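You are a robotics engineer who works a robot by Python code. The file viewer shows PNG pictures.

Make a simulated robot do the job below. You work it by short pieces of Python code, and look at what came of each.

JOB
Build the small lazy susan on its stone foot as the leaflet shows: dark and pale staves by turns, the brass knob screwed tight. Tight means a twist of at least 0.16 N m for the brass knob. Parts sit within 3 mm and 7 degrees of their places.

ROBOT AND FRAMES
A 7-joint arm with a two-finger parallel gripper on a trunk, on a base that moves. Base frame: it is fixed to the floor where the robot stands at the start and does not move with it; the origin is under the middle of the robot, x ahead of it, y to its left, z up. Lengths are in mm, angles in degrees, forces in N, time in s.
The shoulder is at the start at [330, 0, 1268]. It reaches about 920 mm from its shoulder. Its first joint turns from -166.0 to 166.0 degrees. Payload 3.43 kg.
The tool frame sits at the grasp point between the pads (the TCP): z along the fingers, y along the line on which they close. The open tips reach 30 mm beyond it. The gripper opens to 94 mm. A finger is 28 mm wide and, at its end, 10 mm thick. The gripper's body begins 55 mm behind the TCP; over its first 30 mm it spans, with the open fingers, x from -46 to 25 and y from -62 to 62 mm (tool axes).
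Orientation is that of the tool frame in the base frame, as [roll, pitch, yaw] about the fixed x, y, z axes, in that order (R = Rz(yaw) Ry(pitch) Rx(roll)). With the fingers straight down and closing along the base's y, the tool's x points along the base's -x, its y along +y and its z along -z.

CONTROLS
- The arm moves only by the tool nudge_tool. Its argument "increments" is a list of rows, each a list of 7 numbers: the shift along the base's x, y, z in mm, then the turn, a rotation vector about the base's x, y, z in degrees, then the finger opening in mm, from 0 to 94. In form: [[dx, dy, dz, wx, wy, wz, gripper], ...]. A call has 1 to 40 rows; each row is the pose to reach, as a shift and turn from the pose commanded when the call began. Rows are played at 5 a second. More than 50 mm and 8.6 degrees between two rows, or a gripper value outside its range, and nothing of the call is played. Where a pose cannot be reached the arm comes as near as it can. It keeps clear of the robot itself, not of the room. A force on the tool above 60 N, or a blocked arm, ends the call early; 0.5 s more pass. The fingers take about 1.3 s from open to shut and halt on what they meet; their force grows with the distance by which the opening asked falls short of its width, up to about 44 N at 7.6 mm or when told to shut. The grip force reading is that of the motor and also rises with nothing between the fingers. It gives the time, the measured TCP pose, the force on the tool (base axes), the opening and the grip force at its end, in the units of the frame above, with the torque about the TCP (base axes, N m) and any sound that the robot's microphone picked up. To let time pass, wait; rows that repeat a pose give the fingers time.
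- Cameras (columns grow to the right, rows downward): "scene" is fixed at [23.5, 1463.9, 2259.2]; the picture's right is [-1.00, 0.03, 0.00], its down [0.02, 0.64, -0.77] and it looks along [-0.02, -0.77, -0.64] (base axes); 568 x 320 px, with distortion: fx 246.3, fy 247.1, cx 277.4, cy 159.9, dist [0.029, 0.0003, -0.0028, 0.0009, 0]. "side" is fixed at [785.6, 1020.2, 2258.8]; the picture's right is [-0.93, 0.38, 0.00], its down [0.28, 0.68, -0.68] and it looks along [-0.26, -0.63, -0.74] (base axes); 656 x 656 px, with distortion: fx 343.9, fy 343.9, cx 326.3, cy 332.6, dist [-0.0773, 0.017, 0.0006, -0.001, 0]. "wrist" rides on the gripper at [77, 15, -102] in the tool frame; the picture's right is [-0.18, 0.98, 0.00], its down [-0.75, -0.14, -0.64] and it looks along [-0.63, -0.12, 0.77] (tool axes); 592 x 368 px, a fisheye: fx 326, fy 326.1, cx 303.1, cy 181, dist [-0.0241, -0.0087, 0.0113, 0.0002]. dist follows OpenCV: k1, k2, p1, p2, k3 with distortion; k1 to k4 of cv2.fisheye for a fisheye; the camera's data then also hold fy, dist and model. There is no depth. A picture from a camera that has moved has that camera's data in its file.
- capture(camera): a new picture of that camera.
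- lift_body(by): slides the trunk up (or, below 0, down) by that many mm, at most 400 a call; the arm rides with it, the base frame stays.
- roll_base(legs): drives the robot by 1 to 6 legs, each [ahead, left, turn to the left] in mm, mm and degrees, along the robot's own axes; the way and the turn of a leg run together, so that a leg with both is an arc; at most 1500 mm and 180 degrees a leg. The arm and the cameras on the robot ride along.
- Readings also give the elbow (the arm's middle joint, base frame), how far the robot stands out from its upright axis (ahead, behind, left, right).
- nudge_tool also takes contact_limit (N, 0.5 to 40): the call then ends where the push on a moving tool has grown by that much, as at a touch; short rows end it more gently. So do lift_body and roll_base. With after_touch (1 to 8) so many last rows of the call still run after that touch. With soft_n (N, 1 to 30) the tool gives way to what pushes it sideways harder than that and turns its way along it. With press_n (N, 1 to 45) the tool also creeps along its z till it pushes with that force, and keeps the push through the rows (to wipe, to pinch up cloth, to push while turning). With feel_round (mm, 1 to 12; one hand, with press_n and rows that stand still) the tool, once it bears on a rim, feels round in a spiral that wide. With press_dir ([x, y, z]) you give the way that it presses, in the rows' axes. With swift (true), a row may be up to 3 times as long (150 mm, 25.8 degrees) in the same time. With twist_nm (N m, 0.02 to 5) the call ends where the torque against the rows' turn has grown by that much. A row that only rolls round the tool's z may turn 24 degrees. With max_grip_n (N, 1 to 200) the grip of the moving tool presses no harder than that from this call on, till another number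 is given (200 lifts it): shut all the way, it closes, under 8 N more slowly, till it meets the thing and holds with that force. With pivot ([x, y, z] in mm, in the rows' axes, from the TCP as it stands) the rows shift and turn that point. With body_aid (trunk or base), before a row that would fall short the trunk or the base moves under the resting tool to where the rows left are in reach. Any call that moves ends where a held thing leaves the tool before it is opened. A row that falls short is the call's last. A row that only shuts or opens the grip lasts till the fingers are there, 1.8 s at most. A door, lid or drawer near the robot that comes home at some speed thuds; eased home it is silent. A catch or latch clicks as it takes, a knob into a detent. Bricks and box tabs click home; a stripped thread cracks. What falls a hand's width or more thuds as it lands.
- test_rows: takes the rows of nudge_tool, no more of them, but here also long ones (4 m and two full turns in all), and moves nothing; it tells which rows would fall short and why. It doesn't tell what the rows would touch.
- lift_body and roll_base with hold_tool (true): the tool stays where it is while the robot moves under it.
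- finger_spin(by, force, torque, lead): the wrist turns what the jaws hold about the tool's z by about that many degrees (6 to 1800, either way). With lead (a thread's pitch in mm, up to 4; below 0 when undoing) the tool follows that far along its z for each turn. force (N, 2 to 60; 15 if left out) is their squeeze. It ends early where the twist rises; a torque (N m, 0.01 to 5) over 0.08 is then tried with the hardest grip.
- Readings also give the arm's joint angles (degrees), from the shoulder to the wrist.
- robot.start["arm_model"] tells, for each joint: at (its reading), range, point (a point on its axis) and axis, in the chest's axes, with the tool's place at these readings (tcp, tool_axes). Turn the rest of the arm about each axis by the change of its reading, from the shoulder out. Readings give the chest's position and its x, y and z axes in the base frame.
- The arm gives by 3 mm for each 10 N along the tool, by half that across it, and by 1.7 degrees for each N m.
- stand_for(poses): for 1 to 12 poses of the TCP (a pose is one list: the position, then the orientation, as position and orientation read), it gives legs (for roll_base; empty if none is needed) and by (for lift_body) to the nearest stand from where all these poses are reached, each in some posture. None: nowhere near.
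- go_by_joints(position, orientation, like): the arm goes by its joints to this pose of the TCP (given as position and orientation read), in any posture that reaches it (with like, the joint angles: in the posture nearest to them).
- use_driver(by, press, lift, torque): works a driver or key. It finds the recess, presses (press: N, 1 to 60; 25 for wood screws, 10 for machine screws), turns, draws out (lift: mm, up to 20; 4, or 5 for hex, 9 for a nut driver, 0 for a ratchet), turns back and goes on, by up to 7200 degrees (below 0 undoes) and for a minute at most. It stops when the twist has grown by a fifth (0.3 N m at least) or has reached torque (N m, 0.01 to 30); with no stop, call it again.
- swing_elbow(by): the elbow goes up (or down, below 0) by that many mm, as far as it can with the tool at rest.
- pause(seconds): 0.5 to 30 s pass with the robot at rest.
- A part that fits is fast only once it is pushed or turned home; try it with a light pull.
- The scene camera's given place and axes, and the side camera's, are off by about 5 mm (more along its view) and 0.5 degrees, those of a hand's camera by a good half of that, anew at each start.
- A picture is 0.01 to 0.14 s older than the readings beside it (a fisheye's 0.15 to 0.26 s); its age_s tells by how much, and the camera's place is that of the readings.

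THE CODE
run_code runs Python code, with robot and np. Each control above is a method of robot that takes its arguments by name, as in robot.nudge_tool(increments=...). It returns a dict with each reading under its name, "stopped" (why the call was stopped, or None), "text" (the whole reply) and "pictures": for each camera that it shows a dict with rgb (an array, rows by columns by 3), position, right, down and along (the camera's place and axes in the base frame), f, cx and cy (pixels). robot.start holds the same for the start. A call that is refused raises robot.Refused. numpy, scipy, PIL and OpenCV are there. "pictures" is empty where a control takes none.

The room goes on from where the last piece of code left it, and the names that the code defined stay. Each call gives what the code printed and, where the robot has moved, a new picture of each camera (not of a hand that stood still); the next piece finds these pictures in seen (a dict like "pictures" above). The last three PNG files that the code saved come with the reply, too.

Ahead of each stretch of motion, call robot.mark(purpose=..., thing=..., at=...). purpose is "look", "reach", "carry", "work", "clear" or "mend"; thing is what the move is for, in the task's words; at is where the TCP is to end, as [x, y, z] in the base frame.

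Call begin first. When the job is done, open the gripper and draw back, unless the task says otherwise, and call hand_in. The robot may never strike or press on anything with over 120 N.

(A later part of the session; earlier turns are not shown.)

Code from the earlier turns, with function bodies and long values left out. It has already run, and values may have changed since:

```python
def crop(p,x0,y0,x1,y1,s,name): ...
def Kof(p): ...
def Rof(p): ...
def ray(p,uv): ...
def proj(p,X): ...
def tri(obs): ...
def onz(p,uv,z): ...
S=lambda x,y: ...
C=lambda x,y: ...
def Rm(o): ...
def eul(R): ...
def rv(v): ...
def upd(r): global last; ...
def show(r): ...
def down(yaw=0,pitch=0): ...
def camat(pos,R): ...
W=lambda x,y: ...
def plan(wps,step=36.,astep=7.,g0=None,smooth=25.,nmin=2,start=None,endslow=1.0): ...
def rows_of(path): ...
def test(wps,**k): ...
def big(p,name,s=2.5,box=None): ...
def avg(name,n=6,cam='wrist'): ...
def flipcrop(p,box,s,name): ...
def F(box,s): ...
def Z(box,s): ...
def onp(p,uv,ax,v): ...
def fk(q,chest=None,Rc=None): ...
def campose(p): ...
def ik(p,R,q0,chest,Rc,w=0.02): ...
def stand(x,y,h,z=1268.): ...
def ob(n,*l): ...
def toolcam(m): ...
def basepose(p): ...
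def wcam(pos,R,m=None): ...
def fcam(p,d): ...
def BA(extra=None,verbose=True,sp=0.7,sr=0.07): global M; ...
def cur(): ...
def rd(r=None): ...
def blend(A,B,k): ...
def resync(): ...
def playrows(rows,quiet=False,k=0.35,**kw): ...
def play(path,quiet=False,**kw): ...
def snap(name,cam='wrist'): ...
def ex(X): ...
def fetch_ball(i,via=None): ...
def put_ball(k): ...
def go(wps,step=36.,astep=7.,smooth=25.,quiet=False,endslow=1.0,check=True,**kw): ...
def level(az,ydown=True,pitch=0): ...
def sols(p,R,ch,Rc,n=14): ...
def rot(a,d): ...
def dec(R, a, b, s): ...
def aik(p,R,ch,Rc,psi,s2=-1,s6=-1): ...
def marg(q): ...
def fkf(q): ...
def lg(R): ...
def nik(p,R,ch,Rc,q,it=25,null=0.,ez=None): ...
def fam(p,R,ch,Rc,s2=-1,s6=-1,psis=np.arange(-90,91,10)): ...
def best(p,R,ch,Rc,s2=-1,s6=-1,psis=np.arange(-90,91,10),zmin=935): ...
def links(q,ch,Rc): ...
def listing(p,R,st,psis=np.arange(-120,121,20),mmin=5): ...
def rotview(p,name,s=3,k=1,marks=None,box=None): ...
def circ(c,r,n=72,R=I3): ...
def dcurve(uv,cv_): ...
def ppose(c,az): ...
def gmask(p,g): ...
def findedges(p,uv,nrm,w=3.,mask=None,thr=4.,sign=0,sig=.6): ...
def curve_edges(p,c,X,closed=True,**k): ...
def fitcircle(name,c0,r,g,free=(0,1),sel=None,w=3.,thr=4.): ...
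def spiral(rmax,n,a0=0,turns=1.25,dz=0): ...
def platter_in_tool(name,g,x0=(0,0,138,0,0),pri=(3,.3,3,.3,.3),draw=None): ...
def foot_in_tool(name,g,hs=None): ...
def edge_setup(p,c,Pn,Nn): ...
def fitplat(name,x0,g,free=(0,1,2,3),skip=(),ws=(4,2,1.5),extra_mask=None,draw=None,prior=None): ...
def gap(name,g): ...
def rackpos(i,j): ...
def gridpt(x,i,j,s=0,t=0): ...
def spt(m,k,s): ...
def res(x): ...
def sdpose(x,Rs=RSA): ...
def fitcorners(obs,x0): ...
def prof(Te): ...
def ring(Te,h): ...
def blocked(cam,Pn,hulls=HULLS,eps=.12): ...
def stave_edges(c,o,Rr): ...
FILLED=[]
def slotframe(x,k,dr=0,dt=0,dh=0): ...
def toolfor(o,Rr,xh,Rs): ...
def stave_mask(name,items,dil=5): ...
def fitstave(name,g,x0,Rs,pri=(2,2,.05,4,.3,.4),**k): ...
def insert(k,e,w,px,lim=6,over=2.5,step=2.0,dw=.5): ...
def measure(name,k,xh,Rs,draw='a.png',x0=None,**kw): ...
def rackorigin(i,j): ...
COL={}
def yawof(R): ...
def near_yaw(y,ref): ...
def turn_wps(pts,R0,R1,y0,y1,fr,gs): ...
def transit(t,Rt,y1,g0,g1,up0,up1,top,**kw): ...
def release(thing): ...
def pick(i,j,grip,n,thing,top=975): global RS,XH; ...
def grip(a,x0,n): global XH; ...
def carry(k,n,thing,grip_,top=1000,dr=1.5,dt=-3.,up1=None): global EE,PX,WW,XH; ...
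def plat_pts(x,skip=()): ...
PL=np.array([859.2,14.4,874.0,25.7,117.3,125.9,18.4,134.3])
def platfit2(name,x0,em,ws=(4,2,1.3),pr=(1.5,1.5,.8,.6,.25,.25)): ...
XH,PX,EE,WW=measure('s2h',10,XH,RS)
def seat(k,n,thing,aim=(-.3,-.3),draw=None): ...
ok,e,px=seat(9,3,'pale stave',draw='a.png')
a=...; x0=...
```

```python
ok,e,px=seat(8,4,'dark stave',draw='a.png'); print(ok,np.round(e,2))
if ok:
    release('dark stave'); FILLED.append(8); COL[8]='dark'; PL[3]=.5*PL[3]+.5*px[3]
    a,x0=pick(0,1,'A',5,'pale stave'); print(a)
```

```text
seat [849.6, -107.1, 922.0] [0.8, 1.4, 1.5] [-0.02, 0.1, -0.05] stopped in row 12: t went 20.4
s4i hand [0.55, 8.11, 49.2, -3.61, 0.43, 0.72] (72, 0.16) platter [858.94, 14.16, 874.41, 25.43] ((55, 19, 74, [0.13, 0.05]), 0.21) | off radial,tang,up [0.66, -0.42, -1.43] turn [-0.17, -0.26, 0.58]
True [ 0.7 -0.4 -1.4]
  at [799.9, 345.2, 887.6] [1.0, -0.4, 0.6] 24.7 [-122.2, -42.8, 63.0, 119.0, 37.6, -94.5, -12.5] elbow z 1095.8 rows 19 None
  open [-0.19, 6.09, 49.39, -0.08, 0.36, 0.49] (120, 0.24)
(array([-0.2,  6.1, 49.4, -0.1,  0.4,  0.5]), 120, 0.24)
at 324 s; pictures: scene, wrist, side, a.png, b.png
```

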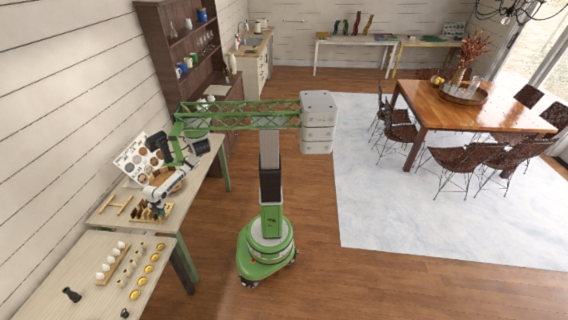

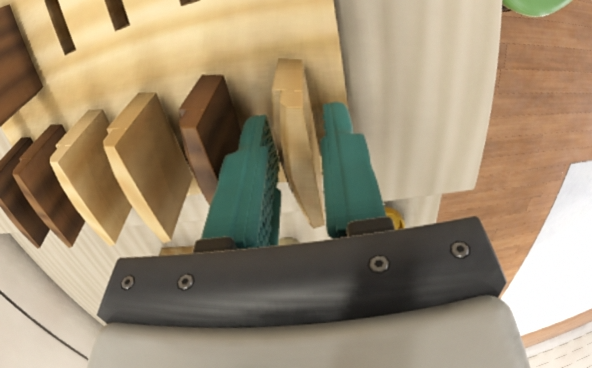

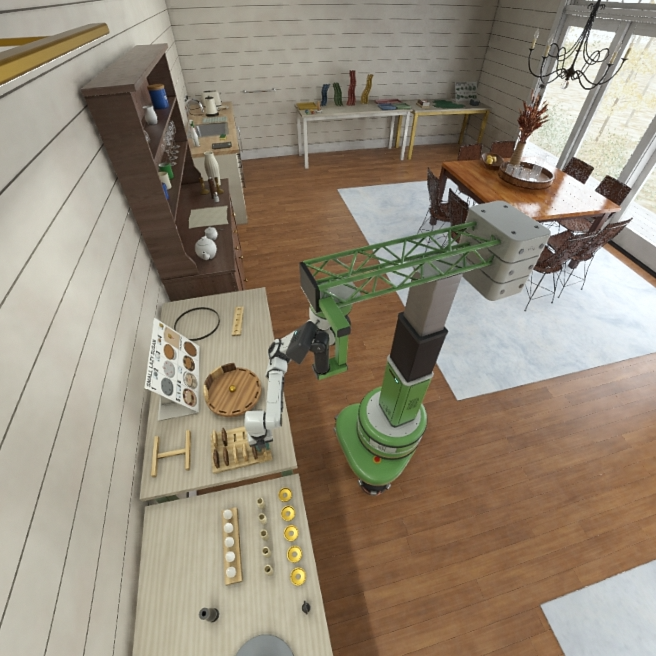

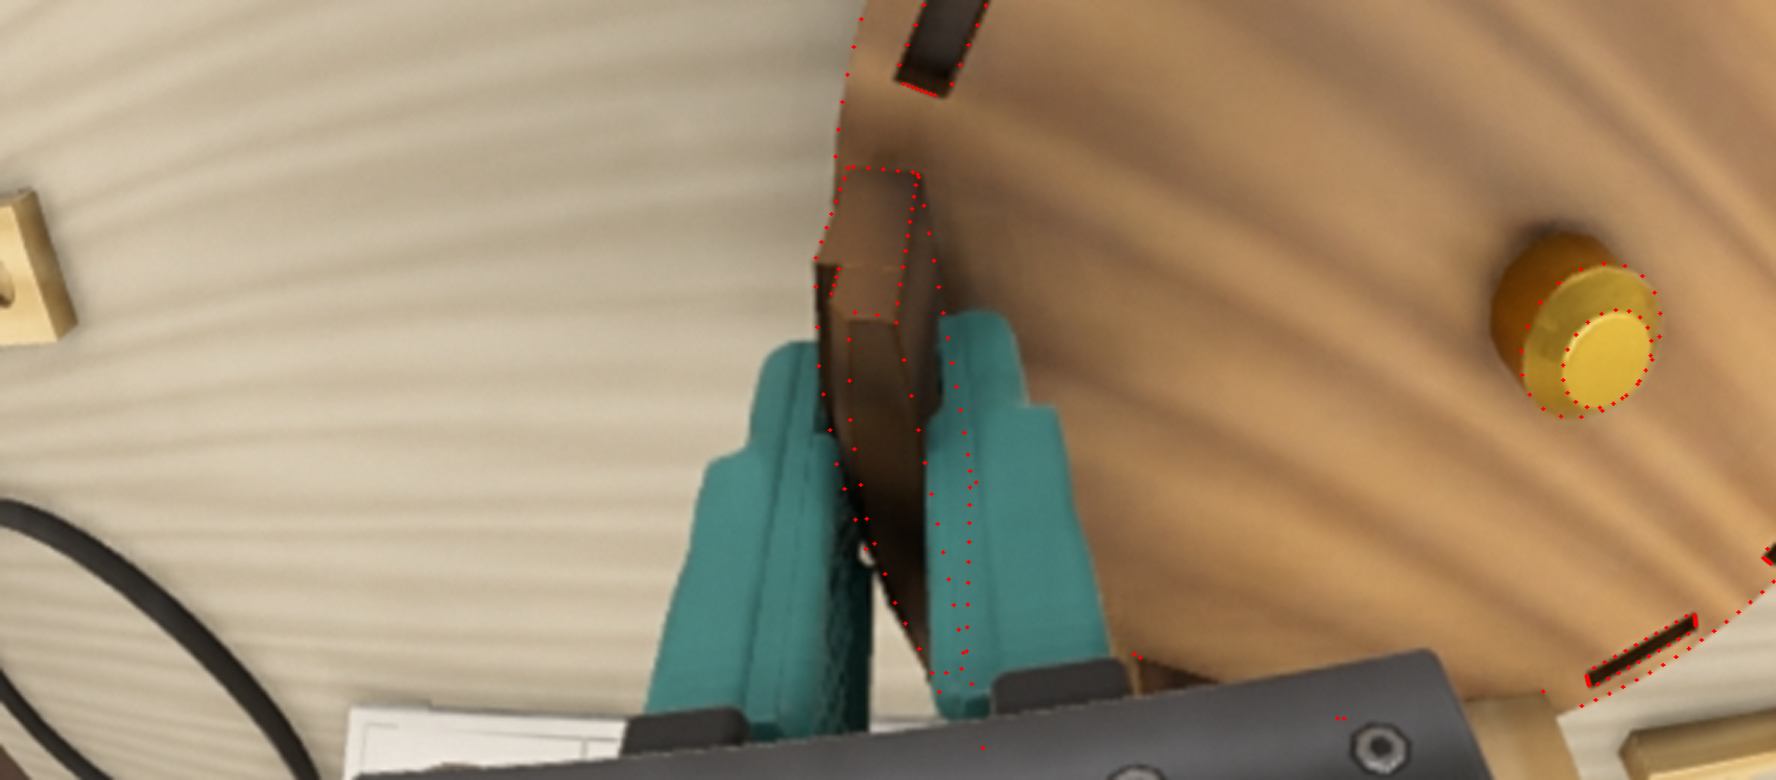

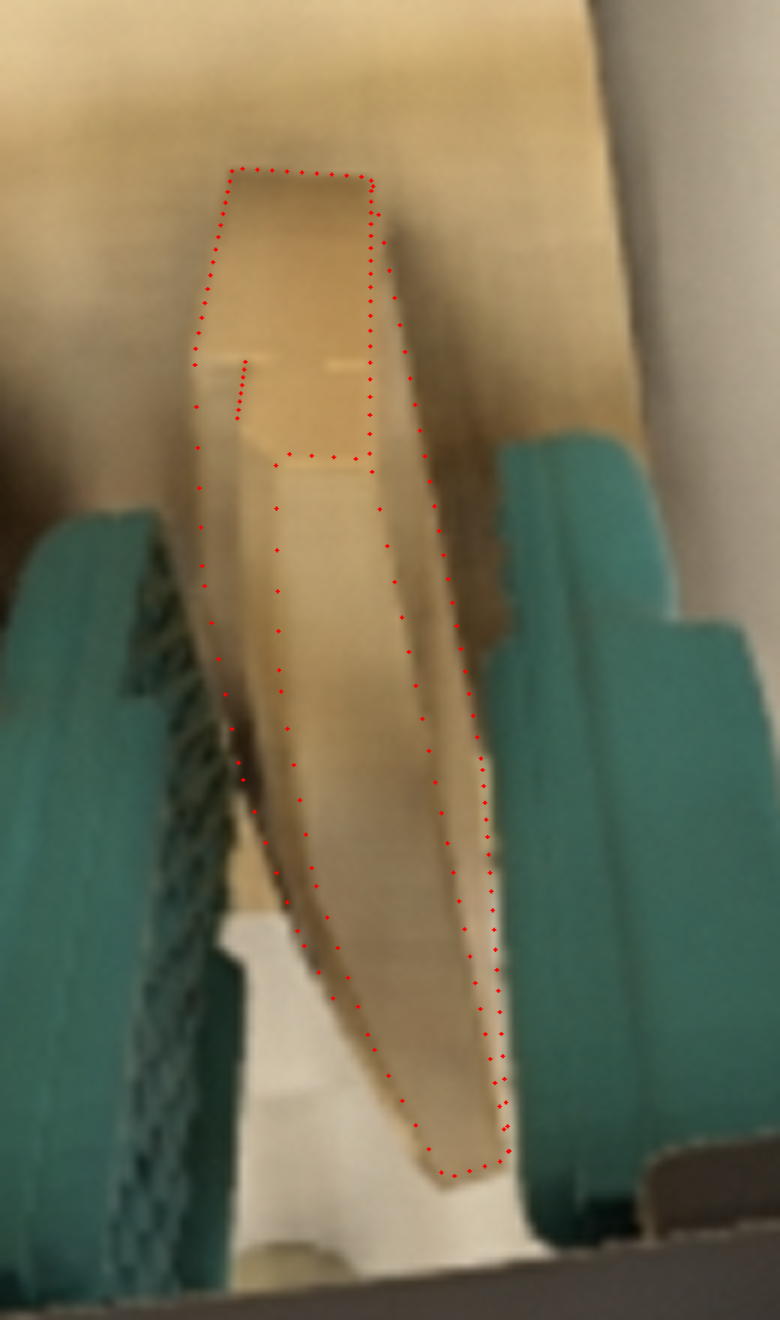

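```python
if grip(a,x0,5):
    carry(7,5,'pale stave','A',top=985,dr=1.5,dt=-3.)
    print(np.round(EE,2),np.round(WW,2),np.round(PX,1))
```

```text
shut 15.6 26.3 [2.4, -2.4, 0.8] [-0.34, 8.87, 49.19, -4.11, 0.57, 0.57] (80, 0.33)
  at [786.7, -85.5, 941.1] [-0.1, 0.2, -0.3] 15.5 [-82.4, -49.5, 82.8, 106.8, 45.8, -98.0, 43.0] elbow z 1132.5 rows 23 None
s5h hand [-0.11, 9.3, 49.19, -5.0, 1.22, 0.18] (81, 0.31) platter [859.57, 15.72, 873.6, 25.26] ((36, 9, 78, [0.18, -0.02]), 0.27) | off radial,tang,up [3.17, -1.91, 18.28] turn [-0.66, 0.88, 0.91]
[ 3.2 -1.9 18.3] [-0.7  0.9  0.9] [859.6  15.7 873.6  25.3 117.3 125.9  18.4 134.3]
at 331 s; pictures: scene, wrist, side, c.png, a.png
```

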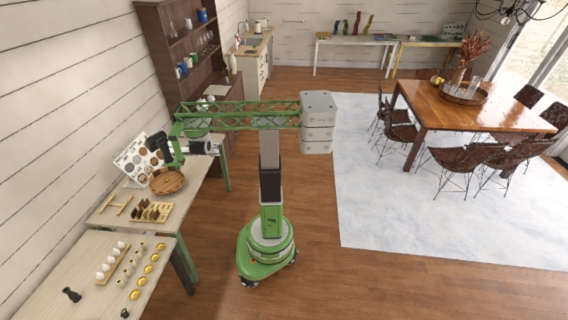

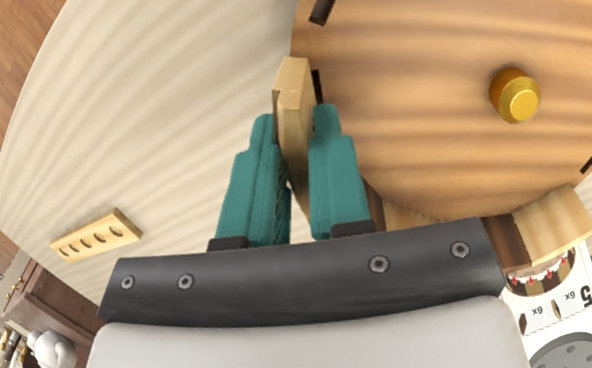

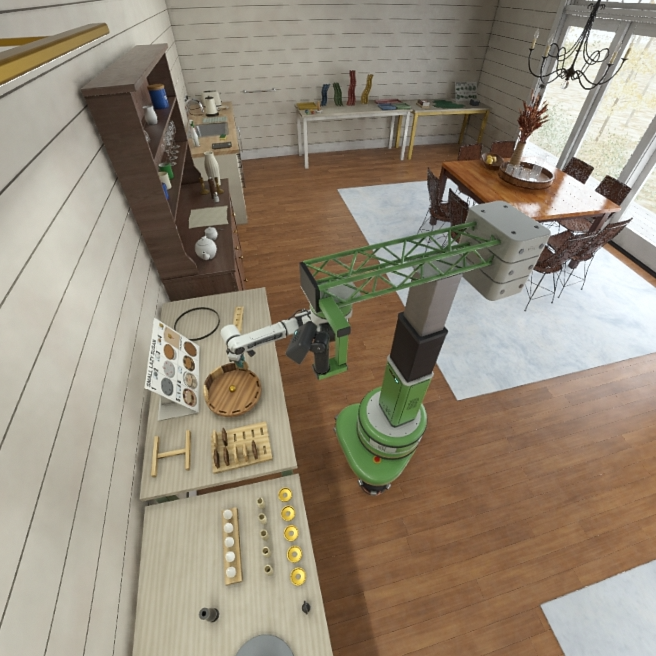

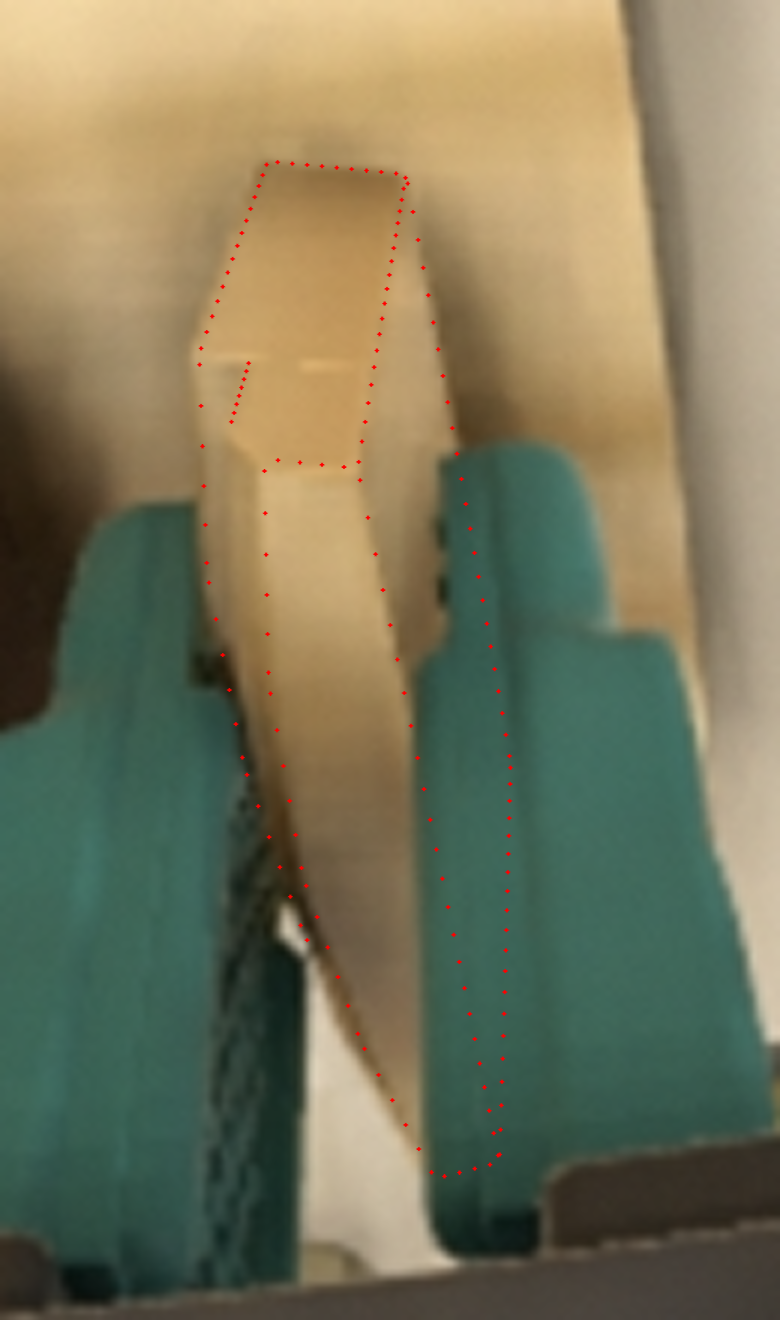

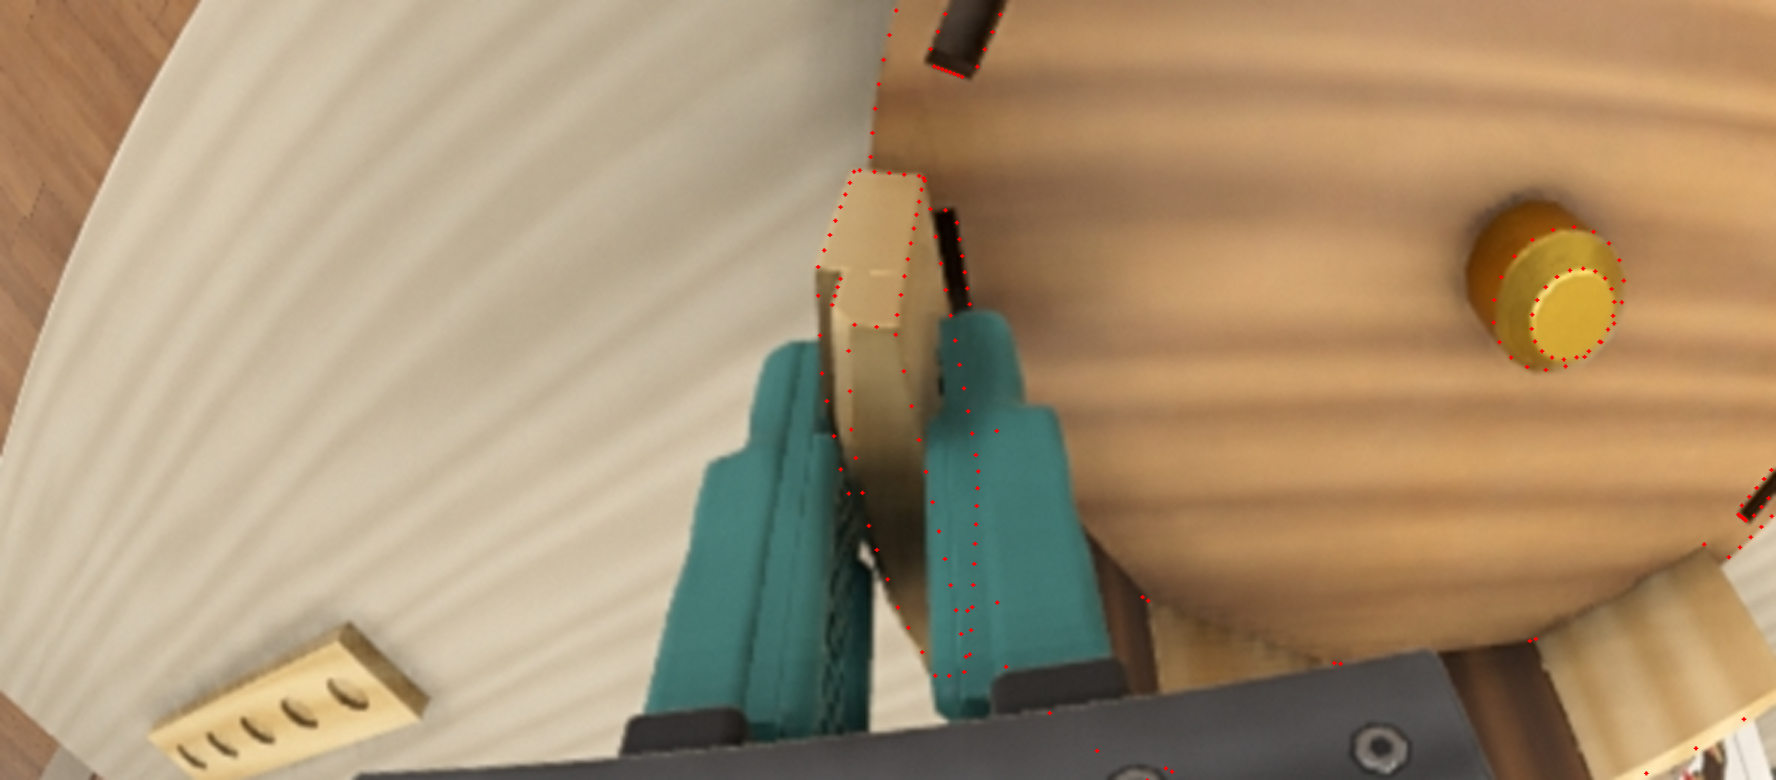

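```python
ok,e,px=seat(7,5,'pale stave',draw='a.png'); print(ok,np.round(e,2))
if ok:
    release('pale stave'); FILLED.append(7); COL[7]='pale'; PL[3]=.5*PL[3]+.5*px[3]
    a,x0=pick(1,1,'A',6,'dark stave'); print(a)
```

```text
seat [789.2, -83.3, 923.6] [0.0, 0.1, 2.1] [0.02, 0.04, -0.03] stopped in row 11: t went 18.2
s5i hand [0.19, 9.19, 49.18, -4.61, 1.51, -0.2] (88, 0.26) platter [858.91, 15.53, 874.73, 25.39] ((17, 8, 78, [0.09, -0.08]), 0.23) | off radial,tang,up [-0.73, -0.87, -0.17] turn [-0.76, 0.09, 0.72]
True [-0.7 -0.9 -0.2]
  at [840.0, 338.5, 886.7] [-0.6, 0.5, -0.9] 24.5 [-129.0, -49.1, 67.0, 113.2, 44.3, -89.0, -11.4] elbow z 1123.4 rows 22 None
  open [-0.55, 8.51, 49.39, 0.67, 0.46, 0.54] (92, 0.36)
(array([-0.5,  8.5, 49.4,  0.7,  0.5,  0.5]), 92, 0.36)
at 339 s; pictures: scene, wrist, side, a.png, b.png
```

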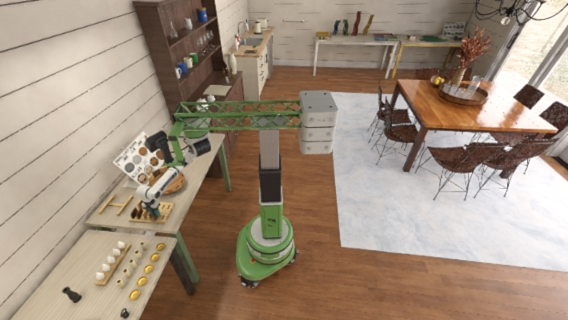

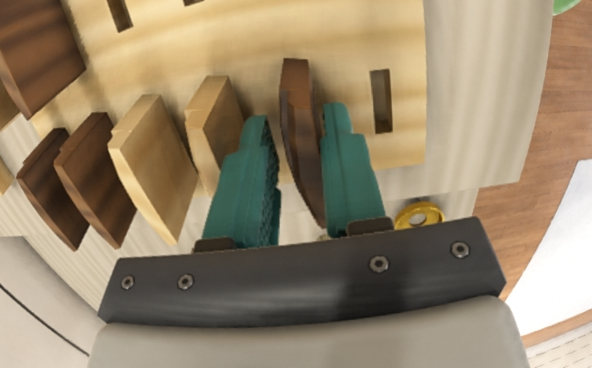

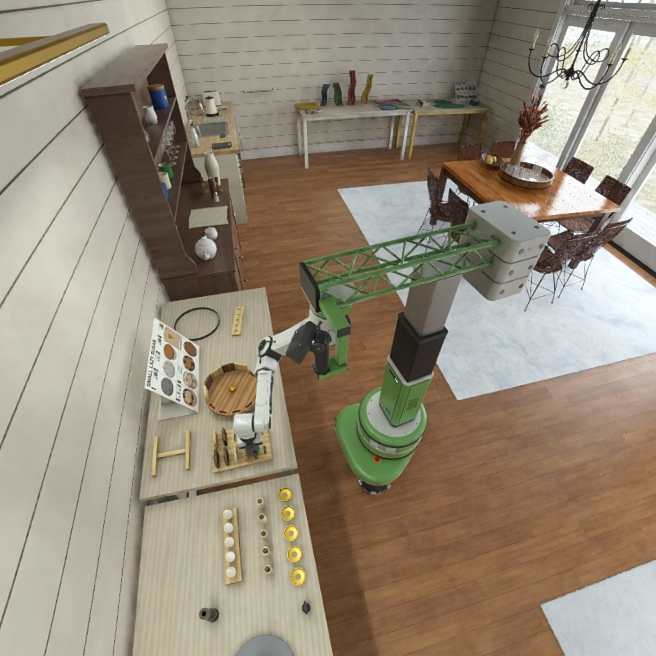

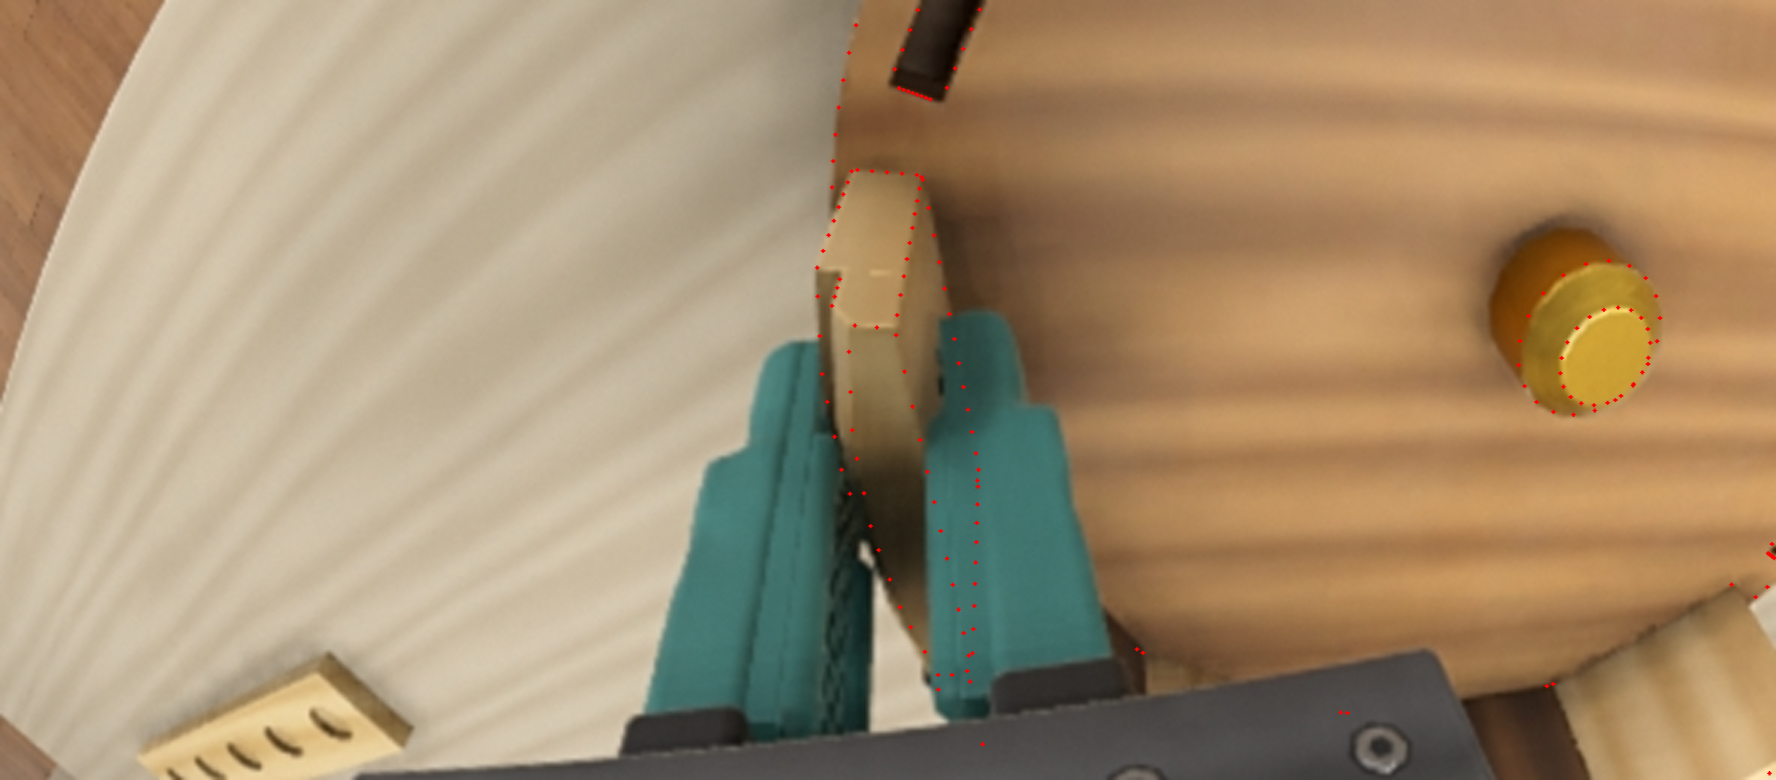

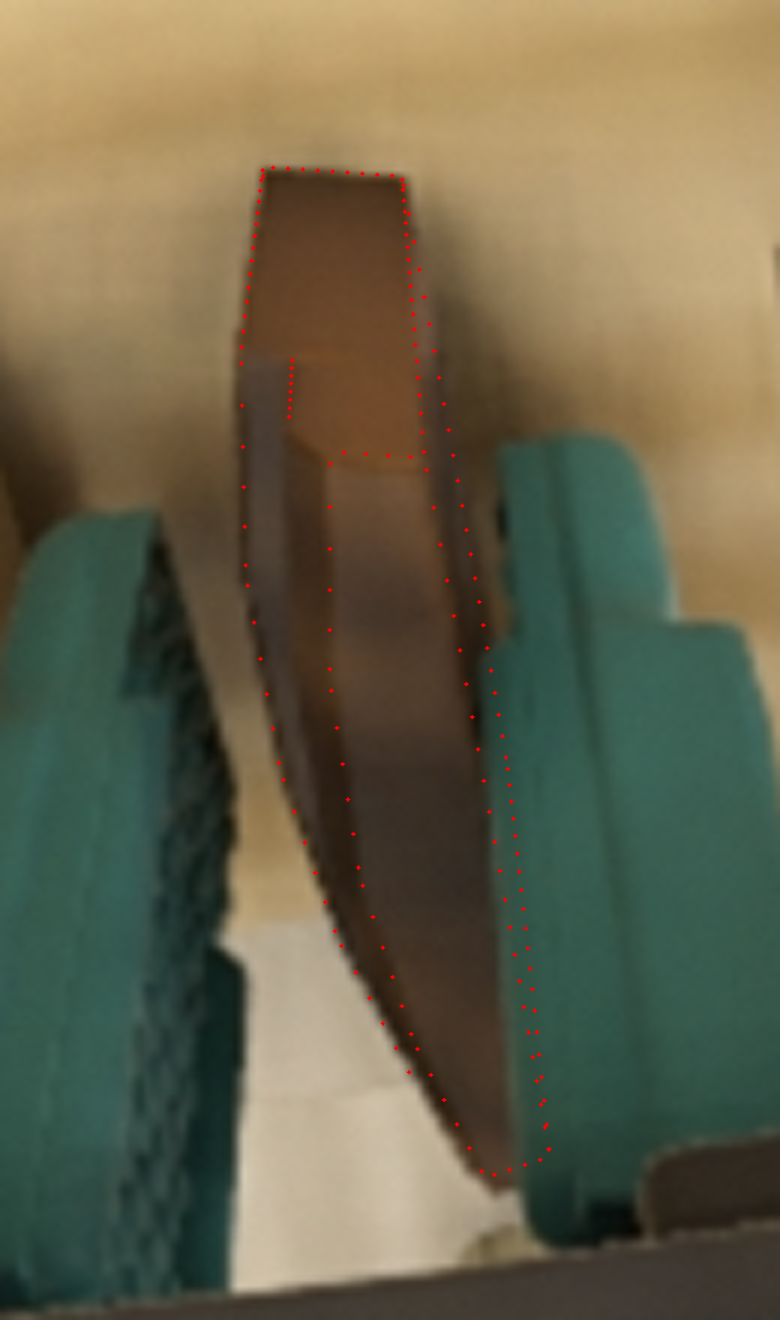

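```python
if grip(a,x0,6):
    carry(6,6,'dark stave','A',top=985,dr=1.0,dt=-3.)
    print(np.round(EE,2),np.round(WW,2),np.round(PX,1))
```

```text
shut 16.0 26.0 [1.7, -0.2, 1.4] [-0.37, 8.59, 49.19, -3.94, 0.25, 0.51] (71, 0.39)
  at [747.9, -35.5, 942.1] [-0.2, -0.4, 0.8] 16.0 [-75.2, -48.3, 75.4, 117.7, 45.9, -101.8, 79.1] elbow z 1123.8 rows 27 None
s6h hand [-0.15, 9.05, 49.18, -4.59, 0.92, -0.15] (83, 0.23) platter [858.77, 15.25, 874.07, 25.4] ((17, 2, 75, [0.05, 0.04]), 0.16) | off radial,tang,up [0.19, -1.49, 18.53] turn [-0.6, 0.76, 0.78]
[ 0.2 -1.5 18.5] [-0.6  0.8  0.8] [858.8  15.3 874.1  25.4 117.3 125.9  18.4 134.3]
at 347 s; pictures: scene, wrist, side, c.png, a.png
```

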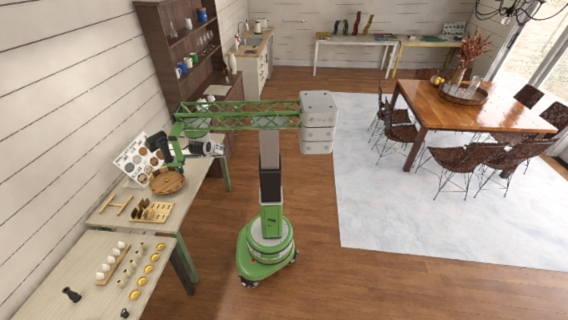

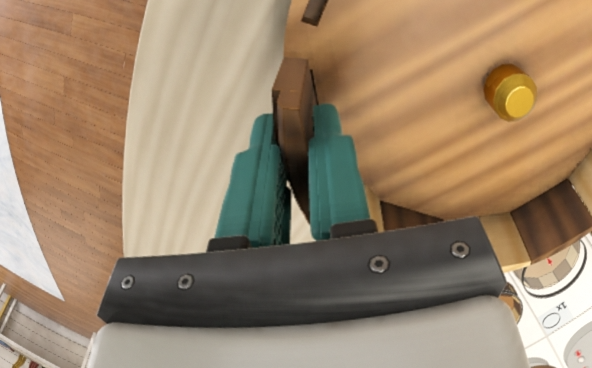

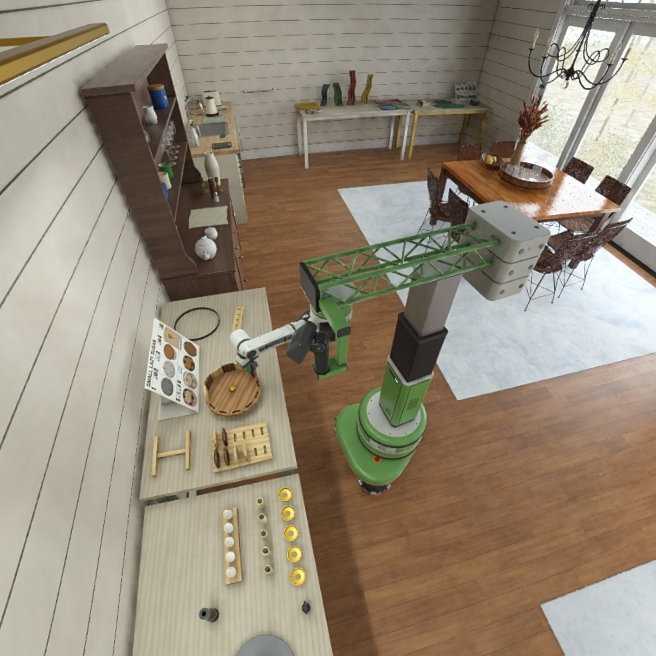

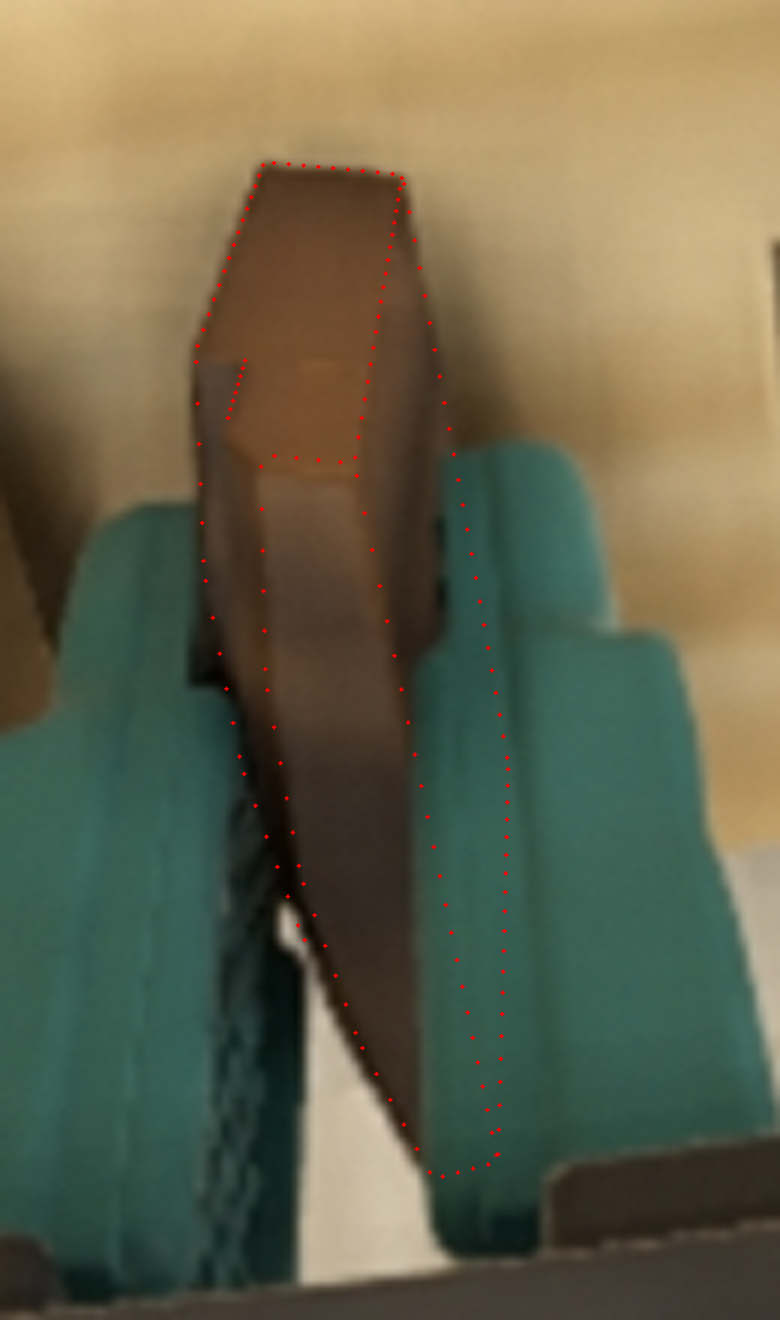

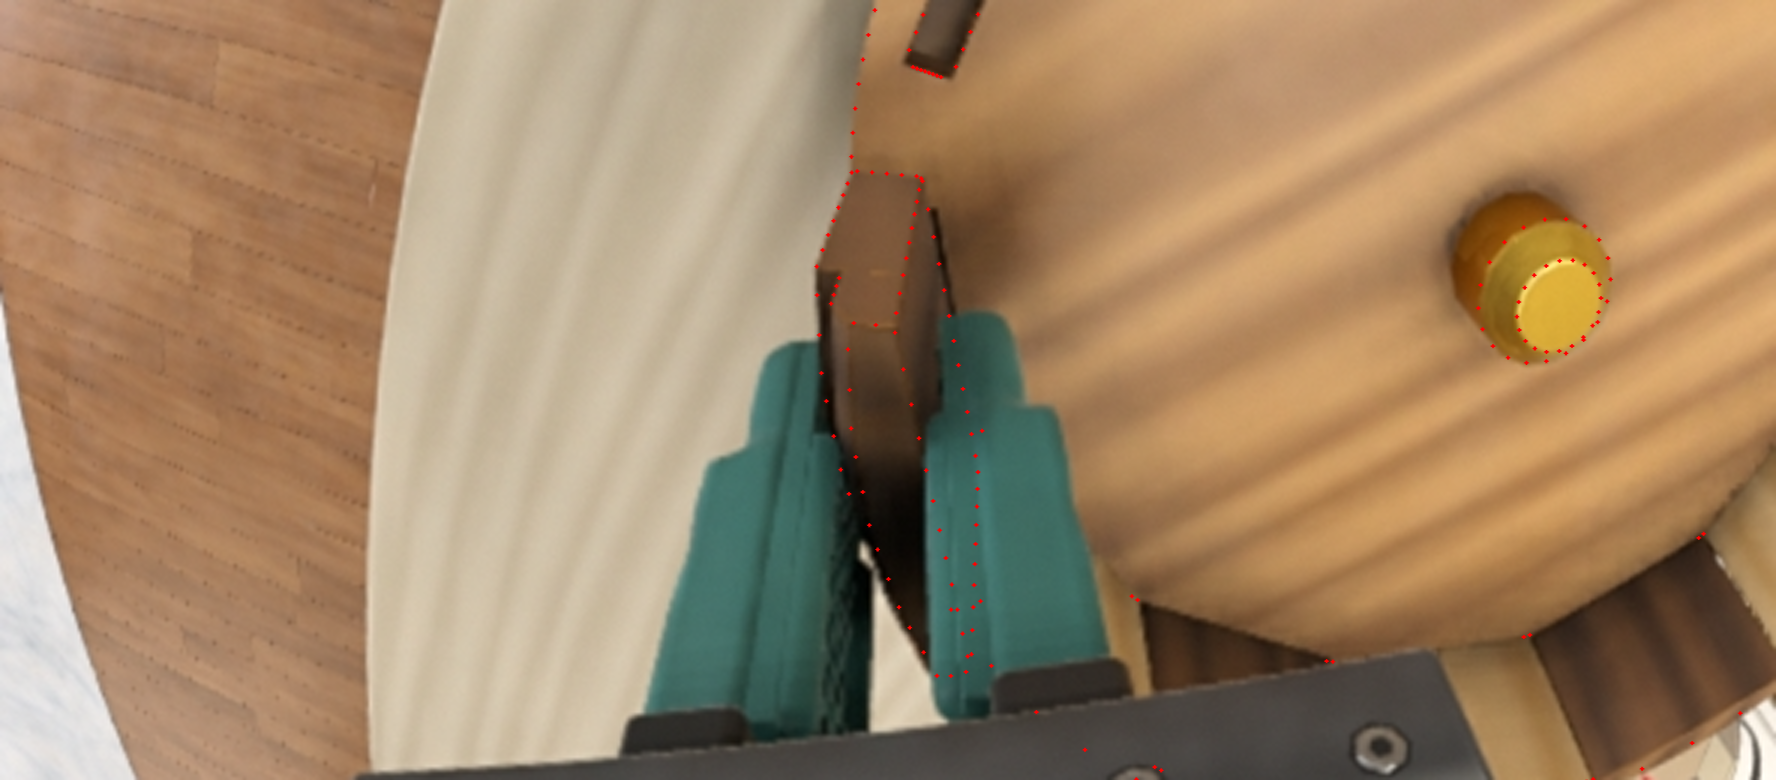

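```python
ok,e,px=seat(6,6,'dark stave',draw='a.png'); print(ok,np.round(e,2))
if ok:
    release('dark stave'); FILLED.append(6); COL[6]='dark'; PL[3]=.5*PL[3]+.5*px[3]
    a,x0=pick(2,1,'A',7,'pale stave'); print(a)
```

```text
seat [749.8, -35.0, 922.8] [-0.5, -0.2, 1.8] [0.04, 0.03, 0.0] stopped in row 12: t went 19.3
s6i hand [-0.01, 9.37, 49.18, -4.96, 1.27, -0.48] (82, 0.26) platter [859.42, 15.86, 873.97, 25.33] ((15, 5, 74, [0.02, -0.07]), 0.21) | off radial,tang,up [-0.45, -0.18, -0.75] turn [-0.63, 0.94, 0.7]
True [-0.5 -0.2 -0.8]
  at [879.0, 334.4, 888.1] [0.0, -0.5, 0.4] 24.6 [-133.6, -51.5, 71.1, 106.9, 47.9, -86.5, -14.6] elbow z 1138.8 rows 26 None
  open [-0.32, 8.26, 49.39, -0.3, 0.08, 0.36] (101, 0.31)
(array([-0.3,  8.3, 49.4, -0.3,  0.1,  0.4]), 101, 0.31)
at 356 s; pictures: scene, wrist, side, a.png, b.png
```

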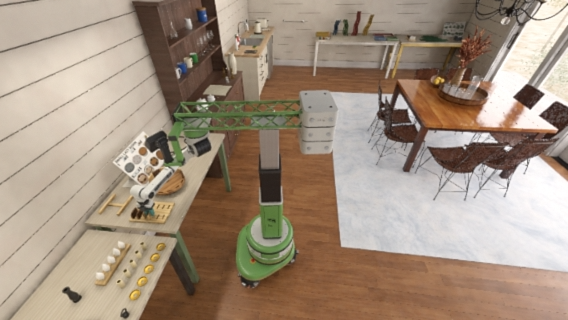

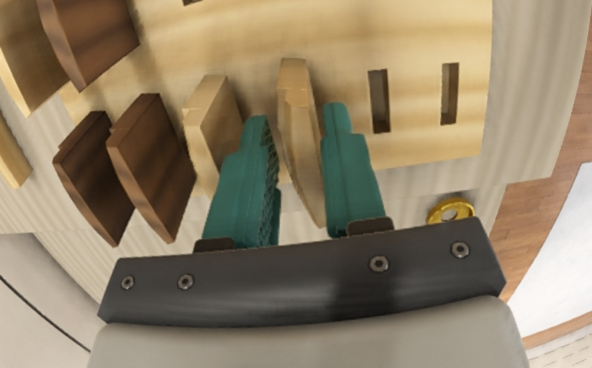

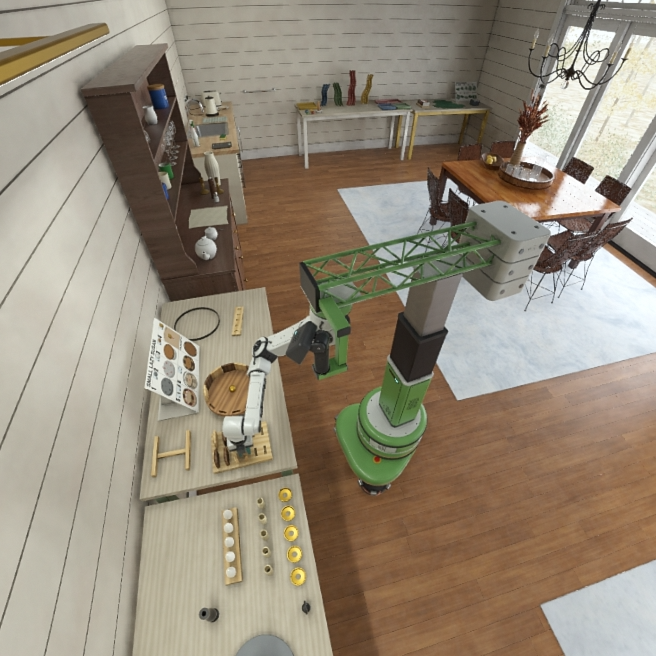

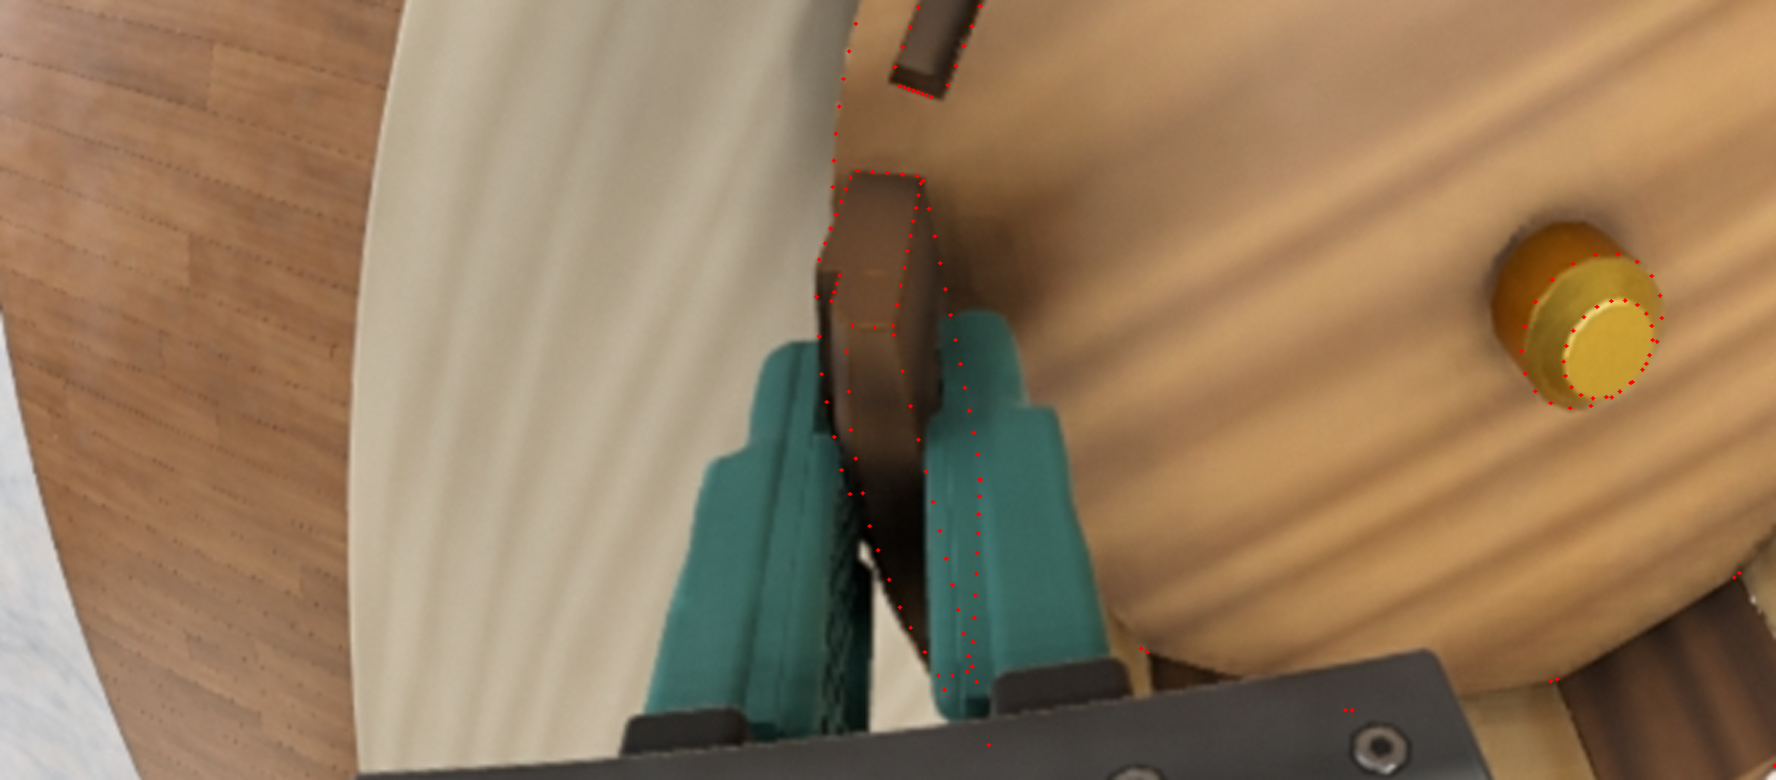

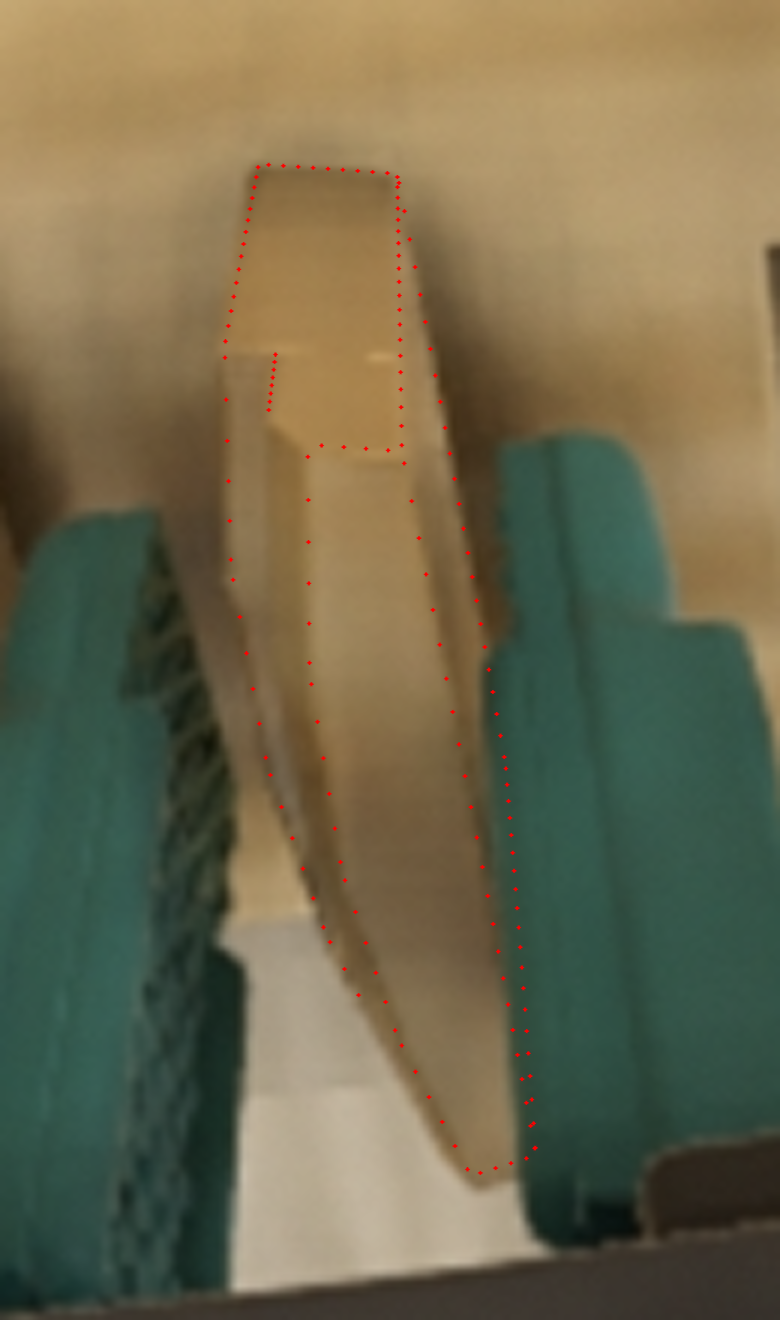

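```python
if grip(a,x0,7):
    carry(5,7,'pale stave','A',top=985,dr=1.5,dt=-3.)
    print(np.round(EE,2),np.round(WW,2),np.round(PX,1))
```

```text
shut 15.8 25.3 [2.4, 0.3, 0.8] [0.04, 8.76, 49.19, -3.91, 0.41, 0.29] (92, 0.31)
  at [736.3, 26.9, 942.2] [0.0, 0.3, -0.9] 15.7 [-74.6, -49.8, 68.1, 125.6, 47.5, -101.8, 119.4] elbow z 1130.0 rows 31 None
s7h hand [0.05, 9.25, 49.18, -4.96, 0.55, 0.45] (88, 0.26) platter [858.77, 15.34, 874.39, 25.23] ((21, 1, 71, [0.04, -0.01]), 0.19) | off radial,tang,up [1.62, -1.52, 19.24] turn [-0.25, 1.04, 0.1]
[ 1.6 -1.5 19.2] [-0.2  1.   0.1] [858.8  15.3 874.4  25.2 117.3 125.9  18.4 134.3]
at 364 s; pictures: scene, wrist, side, c.png, a.png
```

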